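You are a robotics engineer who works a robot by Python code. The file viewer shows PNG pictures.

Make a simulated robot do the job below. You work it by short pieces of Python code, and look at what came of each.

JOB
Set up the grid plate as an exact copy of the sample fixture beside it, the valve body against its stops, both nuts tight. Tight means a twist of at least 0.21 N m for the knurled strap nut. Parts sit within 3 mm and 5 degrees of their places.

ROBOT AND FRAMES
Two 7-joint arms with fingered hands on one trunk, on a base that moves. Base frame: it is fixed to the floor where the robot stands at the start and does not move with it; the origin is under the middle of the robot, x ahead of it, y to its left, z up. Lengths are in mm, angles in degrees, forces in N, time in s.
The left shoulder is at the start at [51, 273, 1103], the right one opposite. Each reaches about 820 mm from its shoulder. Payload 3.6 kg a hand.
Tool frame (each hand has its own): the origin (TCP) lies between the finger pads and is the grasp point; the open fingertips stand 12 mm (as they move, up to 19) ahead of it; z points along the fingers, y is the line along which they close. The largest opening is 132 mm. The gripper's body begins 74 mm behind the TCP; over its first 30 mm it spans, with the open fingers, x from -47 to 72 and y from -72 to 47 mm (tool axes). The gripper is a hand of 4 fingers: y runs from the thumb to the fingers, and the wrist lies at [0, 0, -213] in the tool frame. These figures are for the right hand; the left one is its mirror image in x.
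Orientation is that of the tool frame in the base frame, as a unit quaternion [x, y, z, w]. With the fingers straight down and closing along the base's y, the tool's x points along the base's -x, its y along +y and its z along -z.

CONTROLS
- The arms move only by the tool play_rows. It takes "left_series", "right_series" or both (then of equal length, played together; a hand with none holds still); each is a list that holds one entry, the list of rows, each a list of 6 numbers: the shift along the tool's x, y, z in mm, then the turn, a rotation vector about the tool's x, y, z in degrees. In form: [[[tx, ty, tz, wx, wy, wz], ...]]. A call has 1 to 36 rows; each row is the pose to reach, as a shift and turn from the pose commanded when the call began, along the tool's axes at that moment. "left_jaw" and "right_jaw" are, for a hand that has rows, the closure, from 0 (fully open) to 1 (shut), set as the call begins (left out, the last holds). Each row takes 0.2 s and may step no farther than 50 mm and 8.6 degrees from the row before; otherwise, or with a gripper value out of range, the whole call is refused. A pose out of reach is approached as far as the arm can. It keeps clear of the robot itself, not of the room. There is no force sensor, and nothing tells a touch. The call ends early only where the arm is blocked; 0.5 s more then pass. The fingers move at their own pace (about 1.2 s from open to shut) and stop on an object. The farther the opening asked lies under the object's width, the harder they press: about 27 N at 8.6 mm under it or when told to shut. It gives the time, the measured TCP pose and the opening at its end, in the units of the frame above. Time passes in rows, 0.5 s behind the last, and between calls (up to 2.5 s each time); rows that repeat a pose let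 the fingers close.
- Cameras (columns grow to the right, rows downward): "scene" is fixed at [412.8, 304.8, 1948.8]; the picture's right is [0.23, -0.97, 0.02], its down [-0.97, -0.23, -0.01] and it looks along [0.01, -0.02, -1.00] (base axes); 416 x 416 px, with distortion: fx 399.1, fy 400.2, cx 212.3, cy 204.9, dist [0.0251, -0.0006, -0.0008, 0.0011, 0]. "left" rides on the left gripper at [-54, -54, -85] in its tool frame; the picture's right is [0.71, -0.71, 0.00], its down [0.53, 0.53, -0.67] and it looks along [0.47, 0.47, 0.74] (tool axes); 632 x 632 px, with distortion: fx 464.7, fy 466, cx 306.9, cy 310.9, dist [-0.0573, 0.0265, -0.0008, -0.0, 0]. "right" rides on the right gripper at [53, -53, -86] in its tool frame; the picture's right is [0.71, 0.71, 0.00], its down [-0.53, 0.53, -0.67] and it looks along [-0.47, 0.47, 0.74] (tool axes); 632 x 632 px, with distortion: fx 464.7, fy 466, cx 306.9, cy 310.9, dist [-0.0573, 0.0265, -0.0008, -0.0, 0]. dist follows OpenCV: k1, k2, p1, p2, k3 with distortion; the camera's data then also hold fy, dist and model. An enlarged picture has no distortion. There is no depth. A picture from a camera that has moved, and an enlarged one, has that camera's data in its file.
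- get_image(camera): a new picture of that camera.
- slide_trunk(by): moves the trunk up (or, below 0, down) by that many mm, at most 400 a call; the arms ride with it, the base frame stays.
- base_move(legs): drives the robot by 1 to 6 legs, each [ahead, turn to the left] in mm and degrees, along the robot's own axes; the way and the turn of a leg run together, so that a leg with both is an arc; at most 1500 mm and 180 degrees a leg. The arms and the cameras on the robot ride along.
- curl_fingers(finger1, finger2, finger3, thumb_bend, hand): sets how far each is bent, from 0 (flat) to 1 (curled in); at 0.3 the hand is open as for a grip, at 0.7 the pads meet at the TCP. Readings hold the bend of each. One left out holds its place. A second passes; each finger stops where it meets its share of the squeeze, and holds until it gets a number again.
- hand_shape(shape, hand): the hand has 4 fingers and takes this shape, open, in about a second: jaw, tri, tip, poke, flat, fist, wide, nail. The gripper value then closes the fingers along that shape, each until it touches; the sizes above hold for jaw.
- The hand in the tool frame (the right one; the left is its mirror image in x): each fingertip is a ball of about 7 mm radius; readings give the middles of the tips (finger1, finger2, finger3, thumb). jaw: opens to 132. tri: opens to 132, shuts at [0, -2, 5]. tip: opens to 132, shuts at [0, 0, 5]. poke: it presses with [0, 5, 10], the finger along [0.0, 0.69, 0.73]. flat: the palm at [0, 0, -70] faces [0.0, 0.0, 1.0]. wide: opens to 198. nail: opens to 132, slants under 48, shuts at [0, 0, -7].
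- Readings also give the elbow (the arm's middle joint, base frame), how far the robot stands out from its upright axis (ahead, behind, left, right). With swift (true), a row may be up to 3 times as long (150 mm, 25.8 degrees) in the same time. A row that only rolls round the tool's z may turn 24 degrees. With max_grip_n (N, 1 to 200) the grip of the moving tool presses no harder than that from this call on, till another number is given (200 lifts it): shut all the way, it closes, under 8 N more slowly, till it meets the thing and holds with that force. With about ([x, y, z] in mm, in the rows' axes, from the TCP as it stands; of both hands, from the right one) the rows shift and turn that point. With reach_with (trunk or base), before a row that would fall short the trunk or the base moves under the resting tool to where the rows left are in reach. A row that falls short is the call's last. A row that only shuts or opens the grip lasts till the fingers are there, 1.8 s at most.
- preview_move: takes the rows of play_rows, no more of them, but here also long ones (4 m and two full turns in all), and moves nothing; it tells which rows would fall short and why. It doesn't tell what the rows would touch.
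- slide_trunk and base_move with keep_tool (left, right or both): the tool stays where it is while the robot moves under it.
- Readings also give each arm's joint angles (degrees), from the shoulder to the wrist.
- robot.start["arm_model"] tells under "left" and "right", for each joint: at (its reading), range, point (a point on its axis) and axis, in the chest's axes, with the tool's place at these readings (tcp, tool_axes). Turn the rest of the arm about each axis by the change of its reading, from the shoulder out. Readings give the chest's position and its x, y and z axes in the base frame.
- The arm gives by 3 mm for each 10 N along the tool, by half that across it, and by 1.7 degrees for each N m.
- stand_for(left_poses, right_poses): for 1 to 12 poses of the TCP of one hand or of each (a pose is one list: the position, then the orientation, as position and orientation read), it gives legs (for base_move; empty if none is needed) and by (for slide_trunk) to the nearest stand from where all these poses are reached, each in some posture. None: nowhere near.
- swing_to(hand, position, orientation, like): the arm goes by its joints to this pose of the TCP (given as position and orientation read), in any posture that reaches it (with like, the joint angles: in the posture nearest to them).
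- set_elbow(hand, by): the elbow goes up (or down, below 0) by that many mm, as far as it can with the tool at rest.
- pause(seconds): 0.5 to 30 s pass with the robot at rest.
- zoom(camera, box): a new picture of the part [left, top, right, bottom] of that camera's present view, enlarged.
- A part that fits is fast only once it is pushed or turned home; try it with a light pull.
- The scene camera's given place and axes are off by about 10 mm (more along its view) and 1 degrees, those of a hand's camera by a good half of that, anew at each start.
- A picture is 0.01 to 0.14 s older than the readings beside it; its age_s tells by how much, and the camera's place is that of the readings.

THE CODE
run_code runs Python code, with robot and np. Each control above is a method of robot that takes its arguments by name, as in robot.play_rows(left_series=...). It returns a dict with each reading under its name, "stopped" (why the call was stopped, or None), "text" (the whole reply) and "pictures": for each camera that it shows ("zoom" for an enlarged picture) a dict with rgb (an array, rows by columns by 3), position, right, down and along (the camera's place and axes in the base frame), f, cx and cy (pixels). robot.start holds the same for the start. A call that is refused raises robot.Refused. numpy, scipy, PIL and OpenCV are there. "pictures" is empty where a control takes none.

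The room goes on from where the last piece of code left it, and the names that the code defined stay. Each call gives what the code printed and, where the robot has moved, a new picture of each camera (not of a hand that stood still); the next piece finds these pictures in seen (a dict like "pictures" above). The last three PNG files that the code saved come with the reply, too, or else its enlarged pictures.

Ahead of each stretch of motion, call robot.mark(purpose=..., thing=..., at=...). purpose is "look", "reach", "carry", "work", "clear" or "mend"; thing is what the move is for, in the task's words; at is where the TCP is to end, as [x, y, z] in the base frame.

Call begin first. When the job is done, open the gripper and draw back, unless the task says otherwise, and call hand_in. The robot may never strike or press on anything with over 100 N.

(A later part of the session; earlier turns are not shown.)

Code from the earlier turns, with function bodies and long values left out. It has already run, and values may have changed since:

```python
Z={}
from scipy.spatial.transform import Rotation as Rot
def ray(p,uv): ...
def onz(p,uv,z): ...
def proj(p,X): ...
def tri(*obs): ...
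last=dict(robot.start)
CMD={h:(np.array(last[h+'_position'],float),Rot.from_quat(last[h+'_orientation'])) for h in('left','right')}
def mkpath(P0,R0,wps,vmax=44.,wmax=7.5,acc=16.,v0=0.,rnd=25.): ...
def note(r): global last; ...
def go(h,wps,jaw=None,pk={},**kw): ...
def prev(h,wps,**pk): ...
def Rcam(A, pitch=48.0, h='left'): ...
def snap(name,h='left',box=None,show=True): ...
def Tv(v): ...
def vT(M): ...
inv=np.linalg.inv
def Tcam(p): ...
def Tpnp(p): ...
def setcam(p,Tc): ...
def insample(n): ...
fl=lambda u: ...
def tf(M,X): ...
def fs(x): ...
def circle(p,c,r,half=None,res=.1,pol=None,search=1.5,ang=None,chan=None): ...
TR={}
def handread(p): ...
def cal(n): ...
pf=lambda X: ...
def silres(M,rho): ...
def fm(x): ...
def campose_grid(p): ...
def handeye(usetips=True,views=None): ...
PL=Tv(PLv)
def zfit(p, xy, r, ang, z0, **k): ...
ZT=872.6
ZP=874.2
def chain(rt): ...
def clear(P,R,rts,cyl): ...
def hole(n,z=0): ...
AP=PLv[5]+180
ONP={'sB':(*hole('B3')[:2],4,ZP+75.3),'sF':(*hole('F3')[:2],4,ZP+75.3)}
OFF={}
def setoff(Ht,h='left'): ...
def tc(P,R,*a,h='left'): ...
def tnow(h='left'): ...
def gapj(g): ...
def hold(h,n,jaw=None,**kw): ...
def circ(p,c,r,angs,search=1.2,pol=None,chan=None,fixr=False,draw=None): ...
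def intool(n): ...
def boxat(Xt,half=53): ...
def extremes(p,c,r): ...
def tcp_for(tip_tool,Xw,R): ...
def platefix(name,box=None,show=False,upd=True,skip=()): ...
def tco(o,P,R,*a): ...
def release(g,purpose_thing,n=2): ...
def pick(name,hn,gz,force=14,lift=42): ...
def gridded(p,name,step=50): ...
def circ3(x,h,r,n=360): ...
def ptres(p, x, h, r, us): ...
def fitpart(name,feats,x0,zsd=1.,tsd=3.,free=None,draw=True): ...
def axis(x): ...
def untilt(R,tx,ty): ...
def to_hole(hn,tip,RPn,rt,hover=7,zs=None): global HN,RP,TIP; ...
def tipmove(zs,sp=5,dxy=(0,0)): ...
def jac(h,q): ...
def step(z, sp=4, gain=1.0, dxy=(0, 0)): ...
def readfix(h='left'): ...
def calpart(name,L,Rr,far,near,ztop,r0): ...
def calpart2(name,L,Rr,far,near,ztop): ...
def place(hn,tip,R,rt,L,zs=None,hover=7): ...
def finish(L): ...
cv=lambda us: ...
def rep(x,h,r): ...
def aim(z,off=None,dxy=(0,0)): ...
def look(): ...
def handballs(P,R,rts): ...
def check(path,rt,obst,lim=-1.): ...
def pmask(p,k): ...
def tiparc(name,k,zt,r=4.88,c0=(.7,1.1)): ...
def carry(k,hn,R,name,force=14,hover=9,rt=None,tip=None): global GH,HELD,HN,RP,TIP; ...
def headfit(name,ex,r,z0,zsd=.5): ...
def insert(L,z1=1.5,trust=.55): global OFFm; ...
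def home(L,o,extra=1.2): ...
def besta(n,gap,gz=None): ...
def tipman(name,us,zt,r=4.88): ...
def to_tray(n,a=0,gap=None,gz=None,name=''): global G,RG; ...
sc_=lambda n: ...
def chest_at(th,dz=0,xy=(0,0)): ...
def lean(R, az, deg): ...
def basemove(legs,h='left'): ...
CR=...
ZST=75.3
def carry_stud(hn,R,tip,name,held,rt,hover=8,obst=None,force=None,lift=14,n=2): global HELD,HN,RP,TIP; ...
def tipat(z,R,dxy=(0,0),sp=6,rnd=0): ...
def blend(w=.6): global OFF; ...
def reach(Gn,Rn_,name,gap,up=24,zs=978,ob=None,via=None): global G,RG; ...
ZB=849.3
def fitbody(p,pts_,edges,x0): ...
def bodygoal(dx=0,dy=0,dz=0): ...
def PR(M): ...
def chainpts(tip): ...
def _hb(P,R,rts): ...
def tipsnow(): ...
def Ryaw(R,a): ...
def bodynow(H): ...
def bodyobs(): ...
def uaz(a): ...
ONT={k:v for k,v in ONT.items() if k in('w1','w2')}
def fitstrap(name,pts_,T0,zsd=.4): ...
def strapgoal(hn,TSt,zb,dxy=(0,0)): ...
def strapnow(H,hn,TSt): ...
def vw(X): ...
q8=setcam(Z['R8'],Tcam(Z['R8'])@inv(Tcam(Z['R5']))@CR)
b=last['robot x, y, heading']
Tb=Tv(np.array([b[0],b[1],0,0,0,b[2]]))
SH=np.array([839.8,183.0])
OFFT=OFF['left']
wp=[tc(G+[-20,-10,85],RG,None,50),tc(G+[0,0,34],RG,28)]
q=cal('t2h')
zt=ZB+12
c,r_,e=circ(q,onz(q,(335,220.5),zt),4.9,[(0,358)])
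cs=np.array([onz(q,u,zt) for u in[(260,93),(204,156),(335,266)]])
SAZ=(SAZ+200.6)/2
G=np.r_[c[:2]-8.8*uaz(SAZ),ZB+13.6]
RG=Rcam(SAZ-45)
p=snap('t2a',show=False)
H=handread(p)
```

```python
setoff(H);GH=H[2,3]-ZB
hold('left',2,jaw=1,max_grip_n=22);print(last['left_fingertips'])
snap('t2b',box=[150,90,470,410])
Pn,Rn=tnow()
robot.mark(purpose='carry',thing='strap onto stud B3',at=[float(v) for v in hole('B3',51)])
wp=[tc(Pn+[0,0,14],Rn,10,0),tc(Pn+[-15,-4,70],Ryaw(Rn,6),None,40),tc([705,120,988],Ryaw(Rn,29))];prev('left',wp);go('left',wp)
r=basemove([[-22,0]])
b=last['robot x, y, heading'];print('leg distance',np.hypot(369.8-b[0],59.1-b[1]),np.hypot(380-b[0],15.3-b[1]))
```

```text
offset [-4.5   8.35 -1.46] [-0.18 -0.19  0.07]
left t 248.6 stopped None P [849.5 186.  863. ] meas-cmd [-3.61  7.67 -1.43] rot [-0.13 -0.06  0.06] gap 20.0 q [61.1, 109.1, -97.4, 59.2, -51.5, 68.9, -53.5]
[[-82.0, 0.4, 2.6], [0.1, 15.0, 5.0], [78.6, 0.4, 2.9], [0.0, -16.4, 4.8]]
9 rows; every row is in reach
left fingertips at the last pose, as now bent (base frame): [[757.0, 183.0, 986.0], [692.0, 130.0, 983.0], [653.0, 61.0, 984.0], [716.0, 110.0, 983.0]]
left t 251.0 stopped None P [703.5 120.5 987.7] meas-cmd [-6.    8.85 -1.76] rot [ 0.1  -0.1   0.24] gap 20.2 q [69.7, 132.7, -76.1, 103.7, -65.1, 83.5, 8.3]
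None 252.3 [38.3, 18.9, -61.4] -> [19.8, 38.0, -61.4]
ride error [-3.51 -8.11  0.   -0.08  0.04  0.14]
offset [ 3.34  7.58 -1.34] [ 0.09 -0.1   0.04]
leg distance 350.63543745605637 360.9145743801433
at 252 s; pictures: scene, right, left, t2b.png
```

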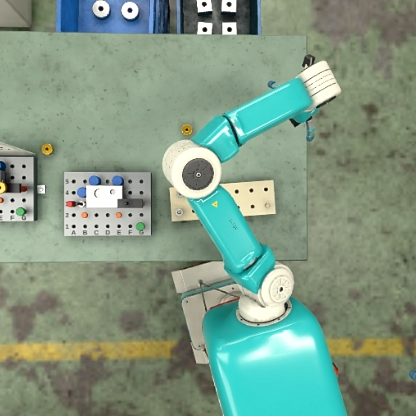

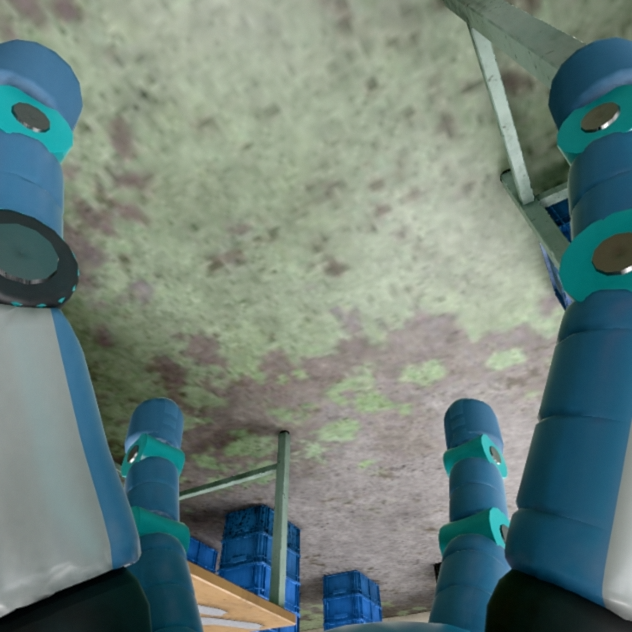

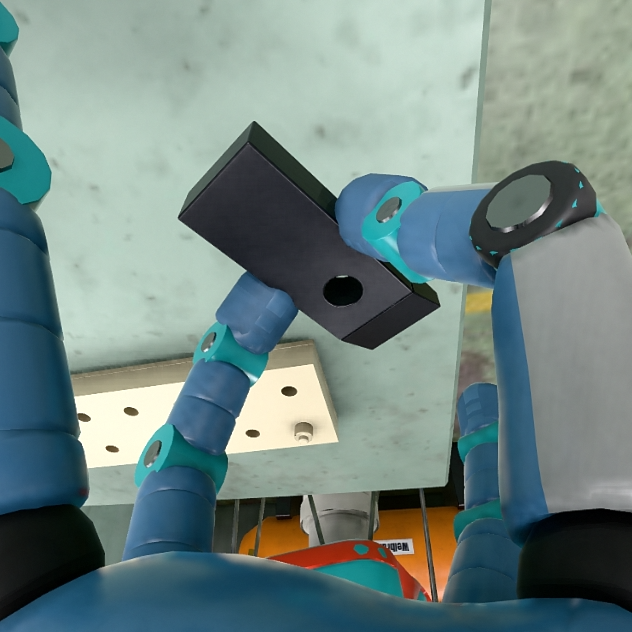

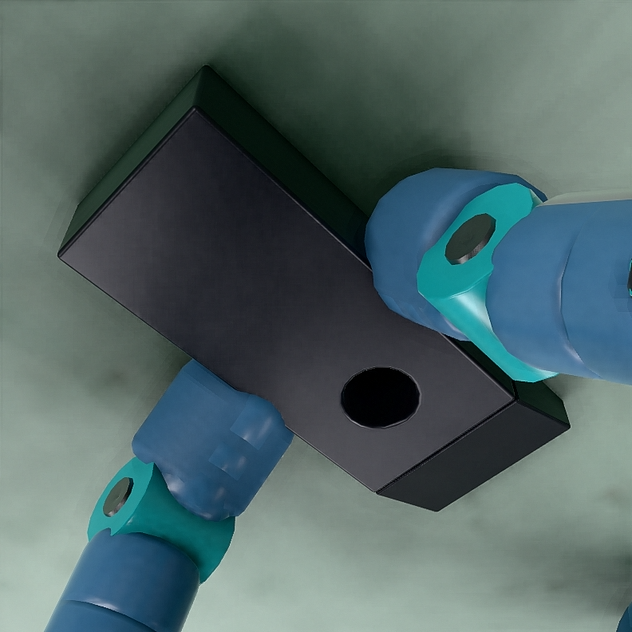

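```python
r=basemove([[0,53]]);print(r['left_position'],r['chest position'],r['left_joint angles'])
H=platefix('Pb',upd=False)
```

```text
None 255.3 [19.8, 38.0, -61.4] -> [21.5, 6.0, -8.1]
ride error [2.84 1.26 0.41 0.04 0.08 0.08]
offset [-4.68  4.16 -1.76] [ 0.07 -0.05 -0.04]
[343.5, 603.8, 987.7] [32.6, 4.7, 1075.4] [69.6, 132.7, -76.3, 103.5, -65.1, 83.4, 8.0]
Pb ['A1', 'A2'] rms 0.04 vs read [ 0.04 -1.39 -0.04  0.02  0.    0.  ] sd [0.23 0.19 0.31]
at 255 s; pictures: scene, right, left
```

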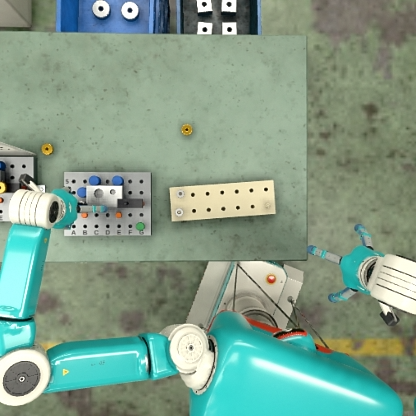

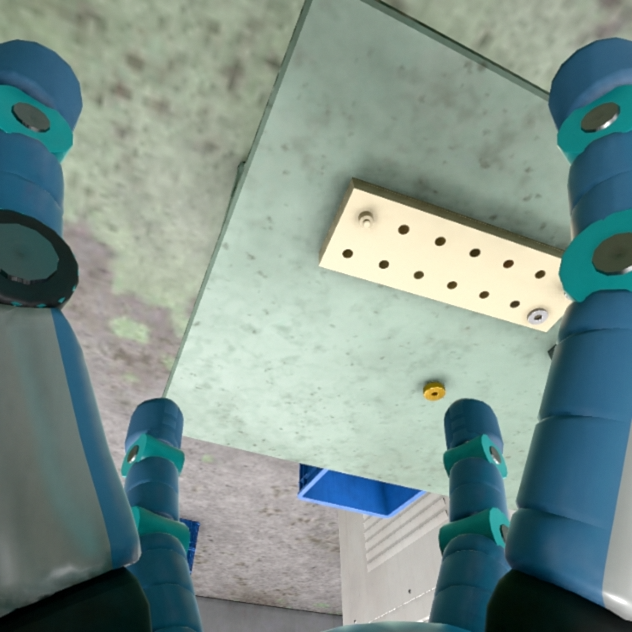

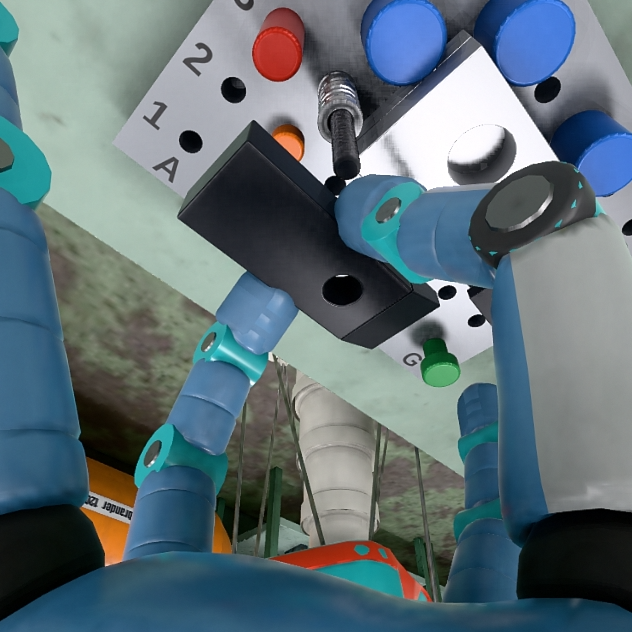

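```python
import inspect
snap('s2full');snap('s2b',box=[150,90,470,410]);snap('scA','scene',box=[30,130,190,290])
print(last['text'])
print(ONP.keys(),ONT)
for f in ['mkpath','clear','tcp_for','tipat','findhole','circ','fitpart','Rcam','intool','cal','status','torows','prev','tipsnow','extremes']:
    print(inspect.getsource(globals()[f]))
```

```text
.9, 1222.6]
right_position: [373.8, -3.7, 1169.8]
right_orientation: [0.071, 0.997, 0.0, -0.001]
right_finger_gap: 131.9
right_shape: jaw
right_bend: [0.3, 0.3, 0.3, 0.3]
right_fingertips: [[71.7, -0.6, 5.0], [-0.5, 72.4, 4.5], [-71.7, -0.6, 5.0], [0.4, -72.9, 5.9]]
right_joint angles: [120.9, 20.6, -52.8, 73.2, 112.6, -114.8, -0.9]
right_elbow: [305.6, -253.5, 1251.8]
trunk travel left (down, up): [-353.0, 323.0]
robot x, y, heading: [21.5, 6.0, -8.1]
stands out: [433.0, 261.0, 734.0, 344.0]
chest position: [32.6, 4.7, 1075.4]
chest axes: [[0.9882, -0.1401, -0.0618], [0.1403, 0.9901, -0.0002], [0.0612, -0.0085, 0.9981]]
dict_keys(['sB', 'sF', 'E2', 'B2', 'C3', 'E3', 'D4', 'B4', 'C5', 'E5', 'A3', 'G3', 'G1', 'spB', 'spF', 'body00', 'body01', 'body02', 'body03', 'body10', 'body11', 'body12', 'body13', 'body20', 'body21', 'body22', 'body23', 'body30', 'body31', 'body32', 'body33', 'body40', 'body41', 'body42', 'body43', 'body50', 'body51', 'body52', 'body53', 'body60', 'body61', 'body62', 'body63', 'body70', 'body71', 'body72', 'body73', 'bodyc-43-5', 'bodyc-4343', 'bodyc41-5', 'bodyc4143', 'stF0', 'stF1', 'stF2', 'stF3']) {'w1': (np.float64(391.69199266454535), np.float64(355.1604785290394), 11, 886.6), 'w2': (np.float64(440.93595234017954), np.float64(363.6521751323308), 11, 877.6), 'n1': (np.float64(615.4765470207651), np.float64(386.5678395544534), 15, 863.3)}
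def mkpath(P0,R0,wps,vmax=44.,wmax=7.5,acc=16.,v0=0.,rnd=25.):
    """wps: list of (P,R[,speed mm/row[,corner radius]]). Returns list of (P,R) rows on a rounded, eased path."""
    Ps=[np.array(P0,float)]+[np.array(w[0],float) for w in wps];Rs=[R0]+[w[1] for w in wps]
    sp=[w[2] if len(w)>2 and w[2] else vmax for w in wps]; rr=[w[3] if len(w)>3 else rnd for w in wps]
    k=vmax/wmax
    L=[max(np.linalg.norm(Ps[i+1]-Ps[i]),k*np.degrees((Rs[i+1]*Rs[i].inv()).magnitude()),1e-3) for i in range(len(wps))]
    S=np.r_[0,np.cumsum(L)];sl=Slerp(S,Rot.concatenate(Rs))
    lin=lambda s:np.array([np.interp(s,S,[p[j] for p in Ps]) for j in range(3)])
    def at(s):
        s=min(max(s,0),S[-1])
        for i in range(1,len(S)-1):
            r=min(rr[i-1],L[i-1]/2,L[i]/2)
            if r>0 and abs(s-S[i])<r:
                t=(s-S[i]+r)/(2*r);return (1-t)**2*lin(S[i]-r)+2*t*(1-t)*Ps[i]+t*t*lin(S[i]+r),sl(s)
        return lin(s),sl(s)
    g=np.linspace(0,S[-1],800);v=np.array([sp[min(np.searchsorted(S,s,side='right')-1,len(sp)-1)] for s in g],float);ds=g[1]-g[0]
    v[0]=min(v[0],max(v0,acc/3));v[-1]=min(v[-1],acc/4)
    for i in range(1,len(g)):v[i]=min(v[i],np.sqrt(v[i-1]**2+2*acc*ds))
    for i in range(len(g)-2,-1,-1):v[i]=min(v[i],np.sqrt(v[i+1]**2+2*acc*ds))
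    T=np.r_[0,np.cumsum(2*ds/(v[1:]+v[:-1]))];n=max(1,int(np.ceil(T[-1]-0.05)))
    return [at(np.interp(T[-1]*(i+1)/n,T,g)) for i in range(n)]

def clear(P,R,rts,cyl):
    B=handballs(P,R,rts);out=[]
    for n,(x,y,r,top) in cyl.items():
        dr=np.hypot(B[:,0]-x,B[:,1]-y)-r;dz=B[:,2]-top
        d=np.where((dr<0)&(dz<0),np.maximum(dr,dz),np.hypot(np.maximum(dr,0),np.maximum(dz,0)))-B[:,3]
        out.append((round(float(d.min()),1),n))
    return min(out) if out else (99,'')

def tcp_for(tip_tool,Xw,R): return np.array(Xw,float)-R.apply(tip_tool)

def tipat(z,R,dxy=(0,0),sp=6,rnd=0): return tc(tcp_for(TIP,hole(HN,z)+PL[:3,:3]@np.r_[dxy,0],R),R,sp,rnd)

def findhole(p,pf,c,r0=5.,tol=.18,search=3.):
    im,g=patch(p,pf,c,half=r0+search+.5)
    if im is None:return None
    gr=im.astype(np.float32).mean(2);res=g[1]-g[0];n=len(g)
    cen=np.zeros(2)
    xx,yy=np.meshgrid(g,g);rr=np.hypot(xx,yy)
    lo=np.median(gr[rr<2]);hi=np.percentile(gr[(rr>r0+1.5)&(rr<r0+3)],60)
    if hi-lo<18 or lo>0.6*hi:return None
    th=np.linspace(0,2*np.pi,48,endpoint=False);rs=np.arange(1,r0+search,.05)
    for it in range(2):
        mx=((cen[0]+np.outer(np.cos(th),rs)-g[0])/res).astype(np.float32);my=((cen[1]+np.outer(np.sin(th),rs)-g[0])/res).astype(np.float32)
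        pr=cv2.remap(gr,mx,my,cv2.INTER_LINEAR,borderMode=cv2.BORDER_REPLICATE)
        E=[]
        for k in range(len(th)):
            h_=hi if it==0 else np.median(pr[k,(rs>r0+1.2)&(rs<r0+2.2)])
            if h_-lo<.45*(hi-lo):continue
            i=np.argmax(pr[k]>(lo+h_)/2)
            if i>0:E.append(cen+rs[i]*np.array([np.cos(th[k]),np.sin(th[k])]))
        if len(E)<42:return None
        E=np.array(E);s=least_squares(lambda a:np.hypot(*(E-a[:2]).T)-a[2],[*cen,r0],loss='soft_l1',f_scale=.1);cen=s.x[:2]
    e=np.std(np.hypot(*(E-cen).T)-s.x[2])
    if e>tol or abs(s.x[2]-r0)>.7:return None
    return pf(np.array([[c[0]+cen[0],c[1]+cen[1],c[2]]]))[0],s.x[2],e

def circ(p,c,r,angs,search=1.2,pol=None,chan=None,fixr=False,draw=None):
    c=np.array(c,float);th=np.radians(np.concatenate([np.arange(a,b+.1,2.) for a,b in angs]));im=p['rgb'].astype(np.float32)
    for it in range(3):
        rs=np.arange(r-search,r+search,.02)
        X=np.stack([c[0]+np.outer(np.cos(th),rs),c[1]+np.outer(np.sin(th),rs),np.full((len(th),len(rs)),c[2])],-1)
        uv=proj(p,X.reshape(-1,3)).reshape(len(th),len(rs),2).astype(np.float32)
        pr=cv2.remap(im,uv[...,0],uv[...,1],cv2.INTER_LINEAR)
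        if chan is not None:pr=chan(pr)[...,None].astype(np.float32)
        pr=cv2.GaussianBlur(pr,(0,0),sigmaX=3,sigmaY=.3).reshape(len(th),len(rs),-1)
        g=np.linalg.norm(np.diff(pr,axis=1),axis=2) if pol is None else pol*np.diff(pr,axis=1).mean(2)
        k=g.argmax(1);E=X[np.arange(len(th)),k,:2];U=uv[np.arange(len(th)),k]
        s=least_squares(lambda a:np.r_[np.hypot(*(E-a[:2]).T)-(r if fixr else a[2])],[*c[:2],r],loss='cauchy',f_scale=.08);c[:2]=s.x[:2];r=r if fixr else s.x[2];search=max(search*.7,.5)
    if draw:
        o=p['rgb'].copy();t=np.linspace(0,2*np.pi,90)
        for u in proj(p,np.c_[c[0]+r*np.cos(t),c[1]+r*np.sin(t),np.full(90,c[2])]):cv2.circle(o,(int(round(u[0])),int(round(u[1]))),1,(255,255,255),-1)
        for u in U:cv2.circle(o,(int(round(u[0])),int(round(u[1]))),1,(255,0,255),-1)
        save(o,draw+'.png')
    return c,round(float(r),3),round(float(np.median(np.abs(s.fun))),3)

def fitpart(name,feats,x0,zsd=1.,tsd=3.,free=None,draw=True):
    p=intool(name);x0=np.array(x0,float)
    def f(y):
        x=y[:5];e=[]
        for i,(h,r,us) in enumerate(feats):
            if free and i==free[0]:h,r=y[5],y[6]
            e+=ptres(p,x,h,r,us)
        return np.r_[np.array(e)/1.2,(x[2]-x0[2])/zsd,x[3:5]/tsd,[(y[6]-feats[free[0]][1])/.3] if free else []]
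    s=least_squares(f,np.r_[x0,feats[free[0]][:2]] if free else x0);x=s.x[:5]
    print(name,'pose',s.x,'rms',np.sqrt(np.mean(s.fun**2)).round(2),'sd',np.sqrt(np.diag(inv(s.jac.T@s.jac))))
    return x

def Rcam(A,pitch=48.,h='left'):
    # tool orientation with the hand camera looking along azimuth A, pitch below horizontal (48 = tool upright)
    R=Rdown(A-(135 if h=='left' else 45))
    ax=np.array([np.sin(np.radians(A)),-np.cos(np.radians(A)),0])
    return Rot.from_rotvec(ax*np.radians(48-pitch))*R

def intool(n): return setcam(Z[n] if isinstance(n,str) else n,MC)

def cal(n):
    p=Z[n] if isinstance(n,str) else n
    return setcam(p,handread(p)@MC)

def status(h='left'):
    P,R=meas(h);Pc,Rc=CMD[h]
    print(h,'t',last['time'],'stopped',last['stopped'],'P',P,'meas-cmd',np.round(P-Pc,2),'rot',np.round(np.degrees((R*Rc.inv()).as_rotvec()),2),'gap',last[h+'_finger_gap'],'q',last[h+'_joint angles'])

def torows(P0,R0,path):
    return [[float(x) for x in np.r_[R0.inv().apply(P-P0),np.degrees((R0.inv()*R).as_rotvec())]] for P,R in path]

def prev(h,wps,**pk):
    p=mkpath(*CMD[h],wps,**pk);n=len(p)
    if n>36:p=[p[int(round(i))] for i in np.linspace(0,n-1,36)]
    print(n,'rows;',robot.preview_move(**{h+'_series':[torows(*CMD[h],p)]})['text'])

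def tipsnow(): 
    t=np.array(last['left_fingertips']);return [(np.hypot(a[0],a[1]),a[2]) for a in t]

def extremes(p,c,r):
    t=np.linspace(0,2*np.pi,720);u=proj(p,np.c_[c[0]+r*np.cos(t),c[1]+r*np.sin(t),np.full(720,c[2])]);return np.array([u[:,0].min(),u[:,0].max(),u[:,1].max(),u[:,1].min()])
at 255 s; pictures: s2full.png, s2b.png, scA.png
```

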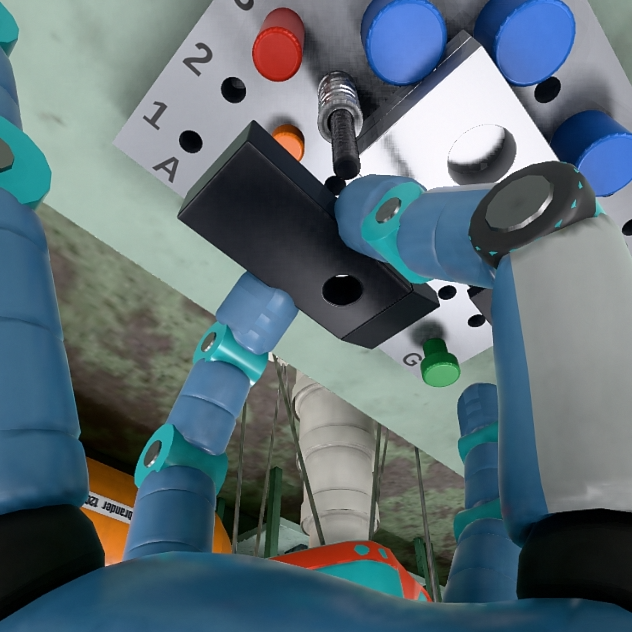

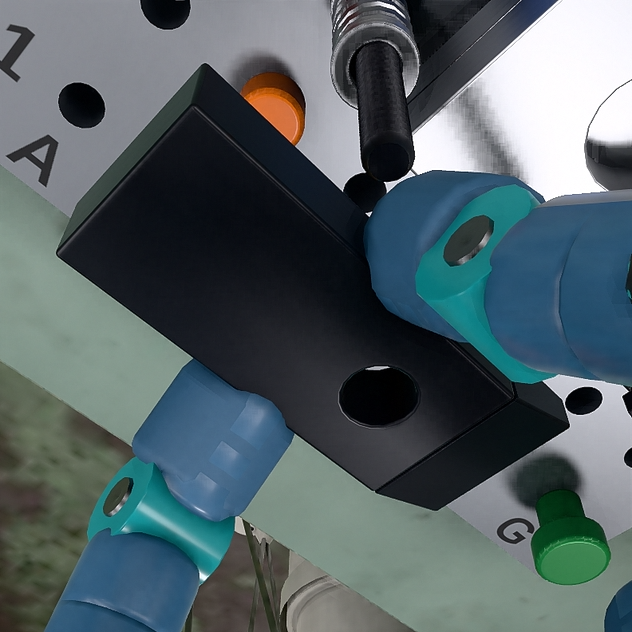

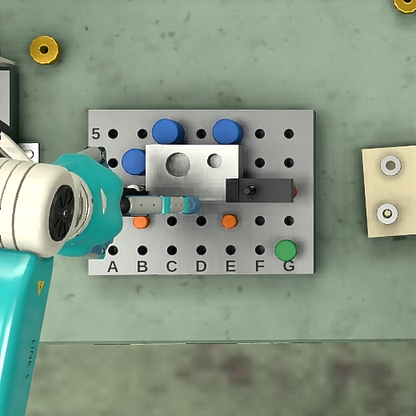

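```python
TS2=fitstrap('s2b',{'h2':(196,108),'h1':(57,256),'ns2':(516,397),'ns1':(377,491),'nt2':(569,426),'nt1':(438,511)},Tv(np.array([8.8,0,GH-12,180,0,0.])))
print(vT(TS2))
p=intool('s2b');t=np.linspace(0,2*np.pi,360)
for r in (4.5,4.75,5):
    u=proj(p,tf(TS2,np.c_[r*np.cos(t),r*np.sin(t),0*t]));print(r,u.min(0),u.max(0))
H=platefix('Pb2',upd=False);print(H[:3,3]-CMD['left'][0]);strapnow(H,'B3',TS2)
print(last['left_fingertips'],last['left_finger_gap'])
```

```text
strap [-0.15  0.78  0.39 -1.08  0.8  -0.16] res 0.97
[  8.65  -0.78   1.28 178.92   0.25   1.24]
4.5 [344.44 366.92] [417.66 423.7 ]
4.75 [342.41 365.25] [419.7 425.2]
5 [340.38 363.58] [421.74 426.69]
Pb2 ['A1', 'A2'] rms 0.03 vs read [ 0.05 -1.37 -0.    0.02  0.    0.01] sd [0.23 0.19 0.31]
[-3.33  4.42 -1.76]
strap vs stud (own axes) [  7.82 -10.74 100.22  -0.96   0.83  -0.57]
[[-82.2, 0.1, 1.7], [0.1, 15.0, 5.0], [75.2, 0.0, 4.0], [0.2, -15.7, 4.0]] 20.2
at 255 s; pictures: none, as the robot has not moved
```

```python
setoff(H)
def hp(M): return M[:3,3],Rot.from_matrix(M[:3,:3])
Pg,Rg=hp(strapgoal('B3',TS2,37));print(Pg)
robot.mark(purpose='carry',thing='second strap onto stud B3',at=[float(v) for v in Pg])
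P1,R1=hp(strapgoal('B3',TS2,ZST+10));P2,R2=hp(strapgoal('B3',TS2,ZST+2))
wp=[tc(P1,R1,14,6),tc(P2,R2,7)]
prev('left',wp);go('left',wp)
H=platefix('Pb3',upd=False,show=True)
if H is not None:print(H[:3,3]-CMD['left'][0]);strapnow(H,'B3',TS2)
snap('s2c',box=[240,150,440,350])
```

```text
offset [-3.33  4.42 -1.76] [ 0.07 -0.06 -0.05]
[353.49 614.05 924.34]
3 rows; every row is in reach
left fingertips at the last pose, as now bent (base frame): [[333.0, 694.0, 962.0], [338.0, 610.0, 958.0], [369.0, 541.0, 961.0], [368.0, 617.0, 960.0]]
left t 256.5 stopped None P [351.3 614.6 965. ] meas-cmd [-5.53  4.97 -1.4 ] rot [ 0.28 -0.33  0.22] gap 20.0 q [68.6, 131.3, -79.9, 101.8, -65.1, 78.2, 6.7]
Pb3 ['F1', 'F2'] rms 0.09 vs read [ 0.45 -0.55  0.27 -0.    0.   -0.05] sd [0.35 0.29 0.39]
[-5.13  4.34 -1.17]
strap vs stud (own axes) [-0.34 -1.71 77.87  0.31  0.16  0.32]
at 257 s; pictures: scene, left, Pb3.png, s2c.png
```

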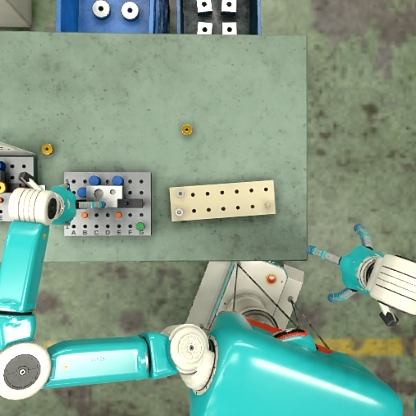

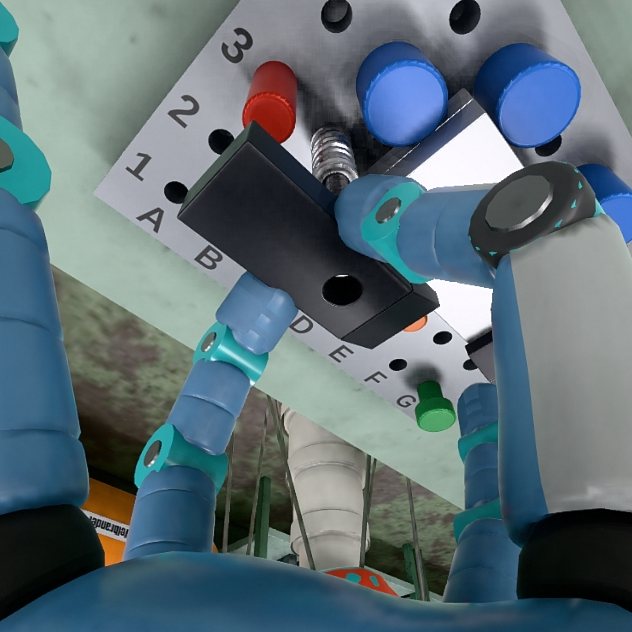

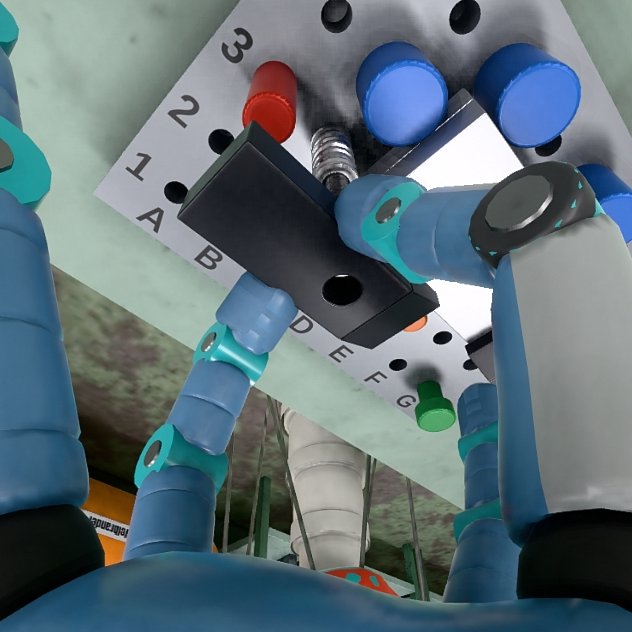

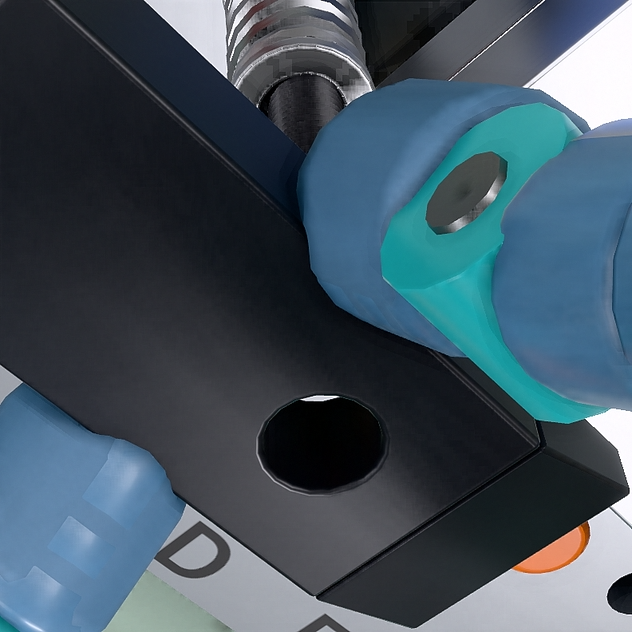

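```python
o0=OFF['left'];setoff(H);o1=OFF['left'];OFF['left']=(o0[0]*[.25,.25,0]+o1[0]*[.75,.75,1],o0[1])
P1,R1=hp(strapgoal('B3',TS2,ZST+1.5));P2,R2=hp(strapgoal('B3',TS2,ZST-5))
go('left',[tc(P1,R1,3,0),tc(P2,R2,4)])
H=platefix('Pb4',upd=False,show=True)
if H is not None:print(H[:3,3]-CMD['left'][0]);strapnow(H,'B3',TS2)
snap('s2d',box=[150,90,470,410])
```

```text
offset [-5.13  4.34 -1.17] [ 0.3  -0.32  0.27]
left t 257.5 stopped None P [352.7 613.4 956.6] meas-cmd [-5.47  3.71 -2.21] rot [ 0.19 -0.26  0.22] gap 20.0 q [68.1, 130.7, -80.7, 101.9, -65.2, 76.8, 6.8]
Pb4 ['F1', 'F2'] rms 0.07 vs read [ 0.35 -1.35 -0.27 -0.01  0.01 -0.04] sd [0.34 0.28 0.38]
[-3.6   4.26 -2.36]
strap vs stud (own axes) [ 0.34  1.07 69.09  0.15  0.14  0.31]
at 258 s; pictures: scene, left, Pb4.png, s2d.png
```

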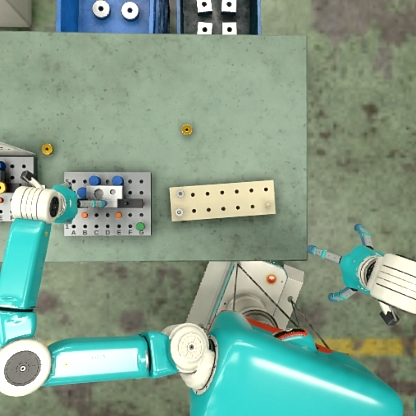

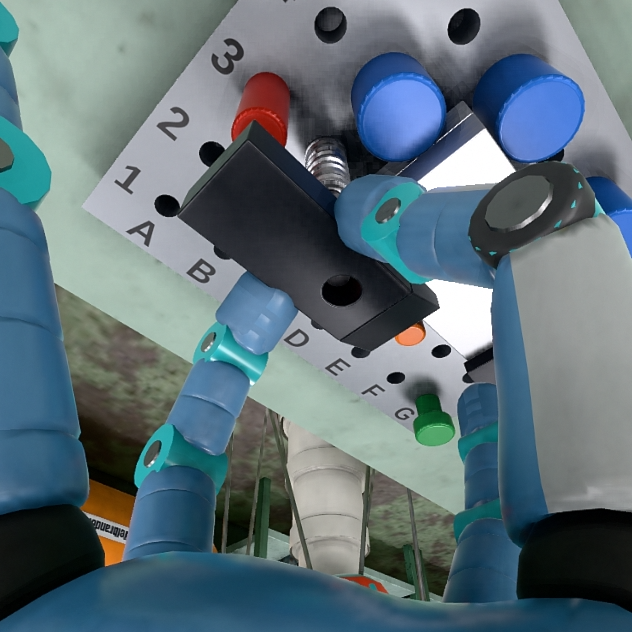

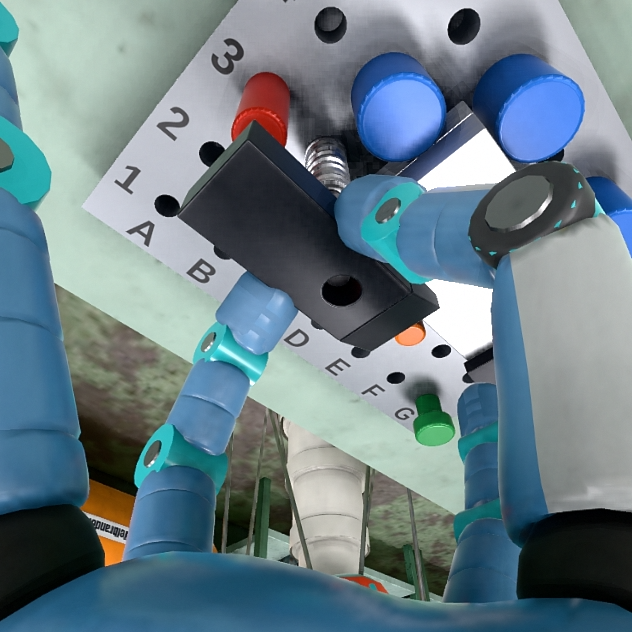

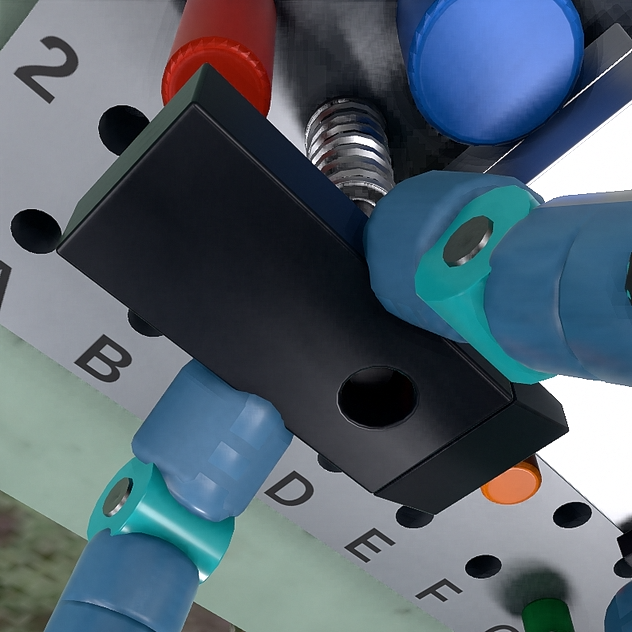

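```python
print({k:np.round(v[2:],1) for k,v in ONP.items() if not k.startswith('body')})
o0=OFF['left'];setoff(H);o1=OFF['left'];OFF['left']=(o0[0]*[.45,.45,.3]+o1[0]*[.55,.55,.7],o0[1])
P1,R1=hp(strapgoal('B3',TS2,50));P2,R2=hp(strapgoal('B3',TS2,40))
go('left',[tc(P1,R1,10,0),tc(P2,R2,6)])
H=platefix('Pb5',upd=False,show=True)
if H is not None:print(H[:3,3]-CMD['left'][0]);strapnow(H,'B3',TS2)
snap('s2e',box=[150,90,470,410]);print(last['left_fingertips'])
```

```text
{'sB': array([  4. , 949.5]), 'sF': array([  4. , 949.5]), 'E2': array([  7.5, 883.2]), 'B2': array([  7.5, 883.2]), 'C3': array([  9. , 886.2]), 'E3': array([  9. , 886.2]), 'D4': array([  9. , 886.2]), 'B4': array([ 13.5, 899.7]), 'C5': array([ 13.5, 899.7]), 'E5': array([ 13.5, 899.7]), 'A3': array([  8. , 911.2]), 'G3': array([  8. , 911.2]), 'G1': array([ 11. , 898.2]), 'spB': array([  8. , 909.7]), 'spF': array([  8. , 909.7]), 'stF0': array([ 13. , 923.2]), 'stF1': array([ 13. , 923.2]), 'stF2': array([ 13. , 923.2]), 'stF3': array([ 13. , 923.2])}
offset [-3.6   4.26 -2.36] [ 0.24 -0.18  0.26]
left t 258.9 stopped None P [353.8 614.8 927.5] meas-cmd [-3.78  5.05 -1.84] rot [ 0.19 -0.26  0.22] gap 20.0 q [66.4, 129.6, -84.3, 103.2, -65.9, 71.1, 6.8]
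Pb5 ['A1', 'E1', 'F1'] rms 0.12 vs read [-0.36 -0.47 -0.3   0.   -0.04 -0.04] sd [0.08 0.17 0.21]
[-3.21  4.74 -1.88]
strap vs stud (own axes) [-0.24  1.   40.1   0.23  0.2   0.3 ]
[[-82.2, 0.1, 1.7], [0.1, 15.0, 5.0], [75.2, 0.0, 4.0], [0.2, -15.7, 4.0]]
at 259 s; pictures: scene, left, Pb5.png, s2e.png
```

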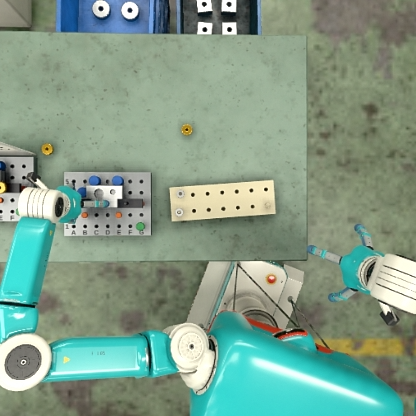

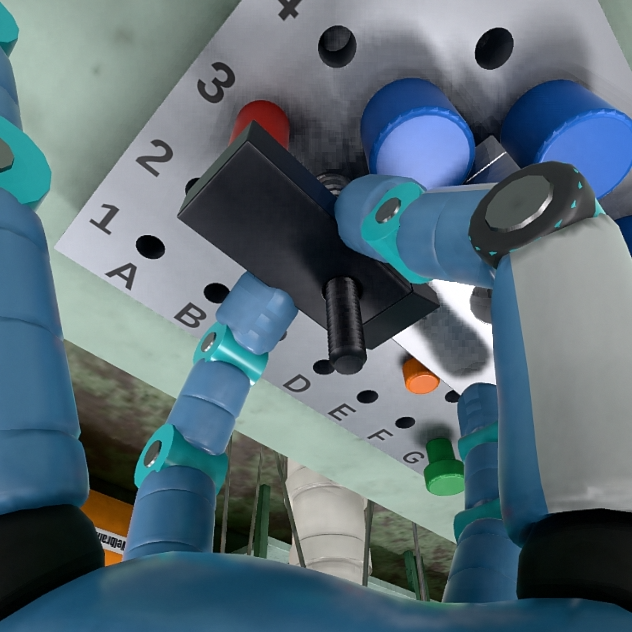

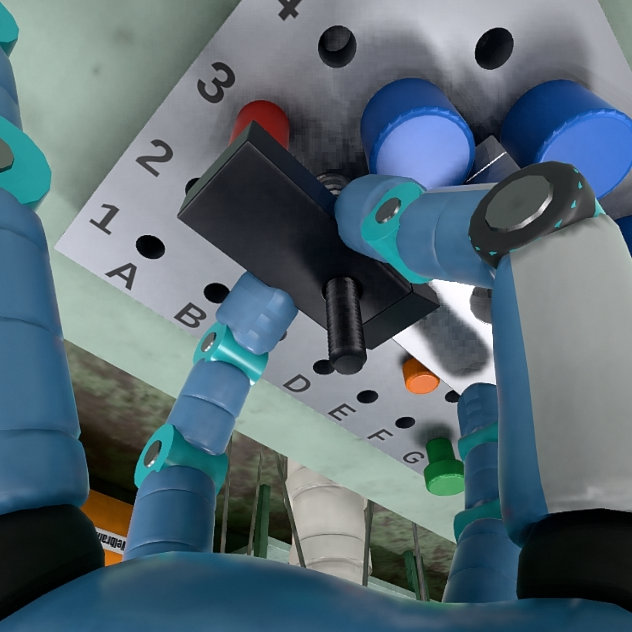

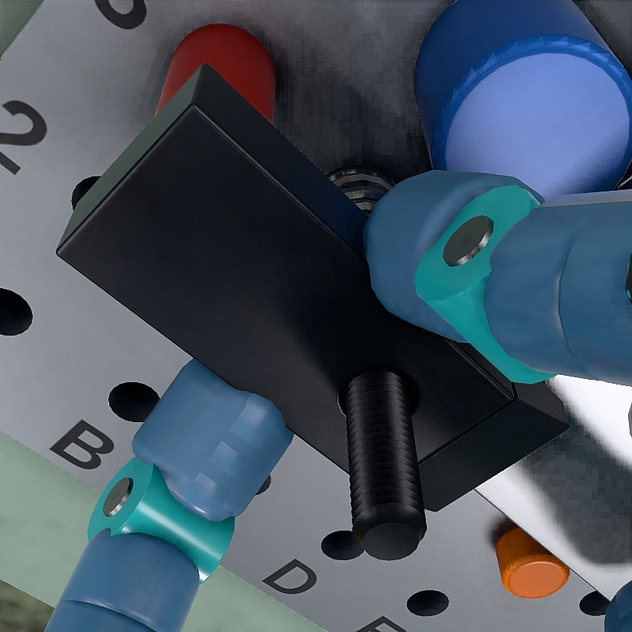

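```python
o0=OFF['left'];setoff(H);o1=OFF['left'];OFF['left']=(o0[0]*[.5,.5,.3]+o1[0]*[.5,.5,.7],o0[1])
P2,R2=hp(strapgoal('B3',TS2,36.6))
go('left',[tc(P2,R2,3)])
H=platefix('Pb6',upd=False)
if H is not None:print(H[:3,3]-CMD['left'][0]);strapnow(H,'B3',TS2)
release(40,'second strap')
H=platefix('Pb7',upd=False,show=True)
if H is not None:print(H[:3,3]-CMD['left'][0])
snap('s2f',box=[150,90,470,410]);print(last['left_fingertips'])
snap('scB','scene',box=[160,175,210,225])
```

```text
offset [-3.21  4.74 -1.88] [ 0.32 -0.24  0.25]
left t 259.6 stopped None P [353.3 614.9 925.3] meas-cmd [-3.84  5.37 -0.56] rot [ 0.19 -0.26  0.22] gap 20.0 q [66.2, 129.5, -84.6, 103.3, -66.0, 70.6, 6.9]
Pb6 ['A1', 'B5', 'E1', 'F1'] rms 0.23 vs read [ 0.4  -0.81 -0.09  0.04 -0.02 -0.03] sd [0.04 0.06 0.04]
[-2.75  4.74 -0.85]
strap vs stud (own axes) [-0.01  0.97 37.65  0.28  0.17  0.32]
left t 261.3 stopped None P [353.  614.8 925. ] meas-cmd [-4.14  5.27 -0.86] rot [ 0.19 -0.26  0.22] gap 41.5 q [66.2, 129.5, -84.6, 103.4, -66.0, 70.6, 6.9]
Pb7 ['A1', 'E1', 'F1'] rms 0.24 vs read [ 0.44 -0.81  0.07  0.01 -0.   -0.06] sd [0.08 0.17 0.21]
[-3.08  4.57 -1.33]
[[-96.0, 0.6, -8.9], [0.3, 26.5, 4.7], [96.0, 0.0, -9.2], [0.2, -26.9, 4.7]]
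at 261 s; pictures: scene, left, Pb7.png, s2f.png, scB.png
```

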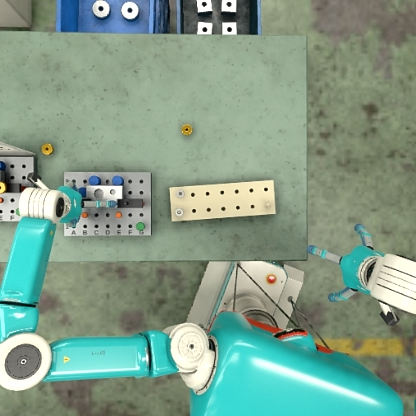

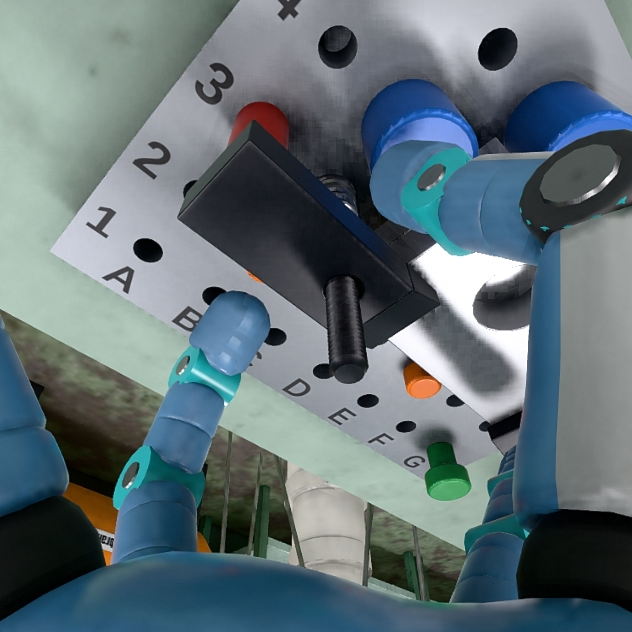

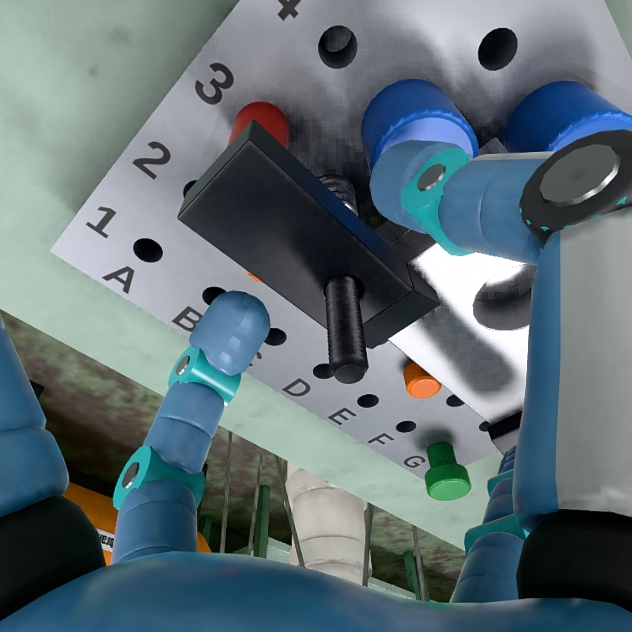

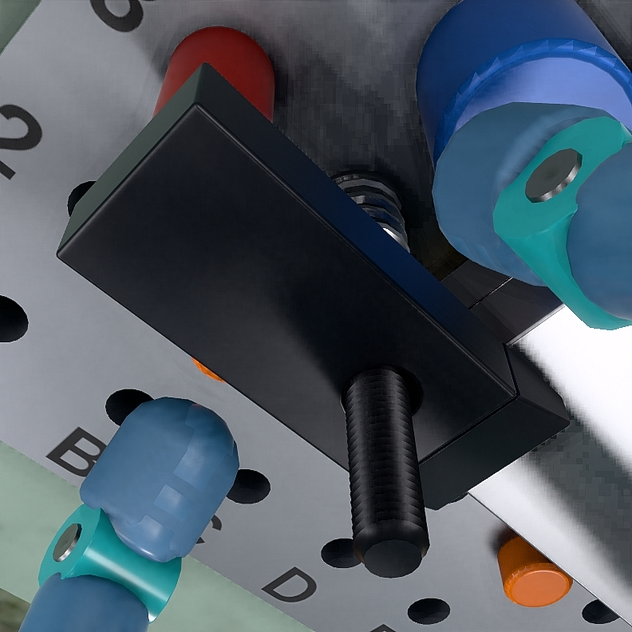

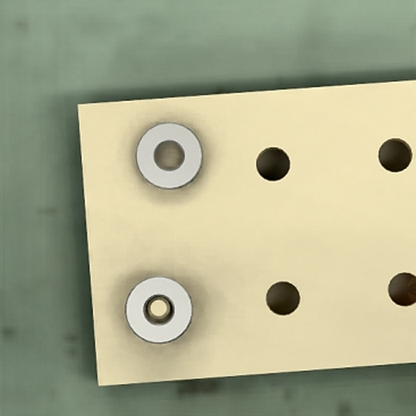

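```python
for i,x in enumerate((-47,-60,-73,-87)):
    w=tf(PL,[x,0,0]);ONP['stB%d'%i]=(w[0],w[1],13,ZP+49)
OFFP=(np.array([-3.2,4.6,-1.3]),OFF['left'][1]);OFFT=(np.array([-4,6.5,-1.4]),OFF['left'][1])
A0=AP+90;RW=Rcam(A0)
G=np.r_[TR['w1'][:2],ZT+17.5]
Pn,Rn=tnow()
wp=[tc(np.r_[Pn[:2],960],Rn,22,0),tc(np.r_[Pn[:2],995],Rn,None,20),tco(OFFT,np.r_[G[:2]+[0,10],990],RW,None,35),tco(OFFT,np.r_[G[:2],945],RW)]
path=mkpath(*CMD['left'],wp)
print(len(path));print(np.array([tf(inv(PL),p+OFF['left'][0]) for p,_ in path]))
prev('left',wp)
```

```text
12
[[-68.66  -0.83  61.99]
 [-68.66  -0.83  82.78]
 [-68.22  -0.86 108.53]
 [-42.47  -2.88 120.23]
 [ -2.64  -6.   119.36]
 [ 37.18  -9.12 118.49]
 [ 77.   -12.25 117.63]
 [116.82 -15.37 116.76]
 [156.65 -18.49 115.89]
 [185.01 -21.1  103.94]
 [191.79 -22.41  81.01]
 [194.11 -22.95  70.29]]
12 rows; every row is in reach
left fingertips at the last pose, as now bent (base frame): [[441.0, 434.0, 952.0], [369.0, 366.0, 938.0], [340.0, 271.0, 952.0], [414.0, 338.0, 938.0]]
at 261 s; pictures: scene
```

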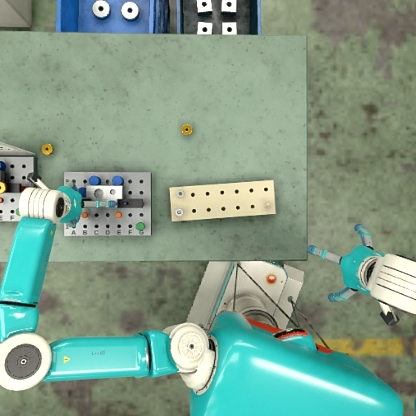

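```python
wp[-1]=tco(OFFT,np.r_[G[:2],925],RW)
robot.mark(purpose='reach',thing='washer on the peg',at=[float(v) for v in G])
go('left',wp)
note(robot.hand_shape(shape='jaw',hand='left'));print(last['left_fingertips'],last['time'])
H=readfix();setoff(H)
snap('w1a');p=cal('w1a');u=proj(p,np.r_[G[:2],ZT+11])[0];print(u)
snap('w1b',box=[u[0]-60,u[1]-60,u[0]+60,u[1]+60])
u=proj(p,np.r_[TR['w2'][:2],ZT+3])[0];print(u)
snap('w2b',box=[u[0]-70,max(u[1]-70,0),u[0]+70,max(u[1]-70,0)+140])
```

```text
left t 264.2 stopped None P [391.5 353.5 921.7] meas-cmd [-4.19  4.84 -4.7 ] rot [ 0.17 -0.01 -0.27] gap 41.5 q [66.8, 105.4, -59.9, 132.7, -76.1, 81.1, 20.8]
[[-73.3, 0.3, 4.7], [-0.4, 72.0, 5.9], [75.1, 0.0, 5.6], [-0.1, -70.8, 4.9]] 265.1
offset [-4.27  5.89 -3.76] [ 0.26 -0.03 -0.2 ]
[314.74 191.87]
[328.36 -15.19]
at 265 s; pictures: scene, left, w1a.png, w1b.png, w2b.png
```

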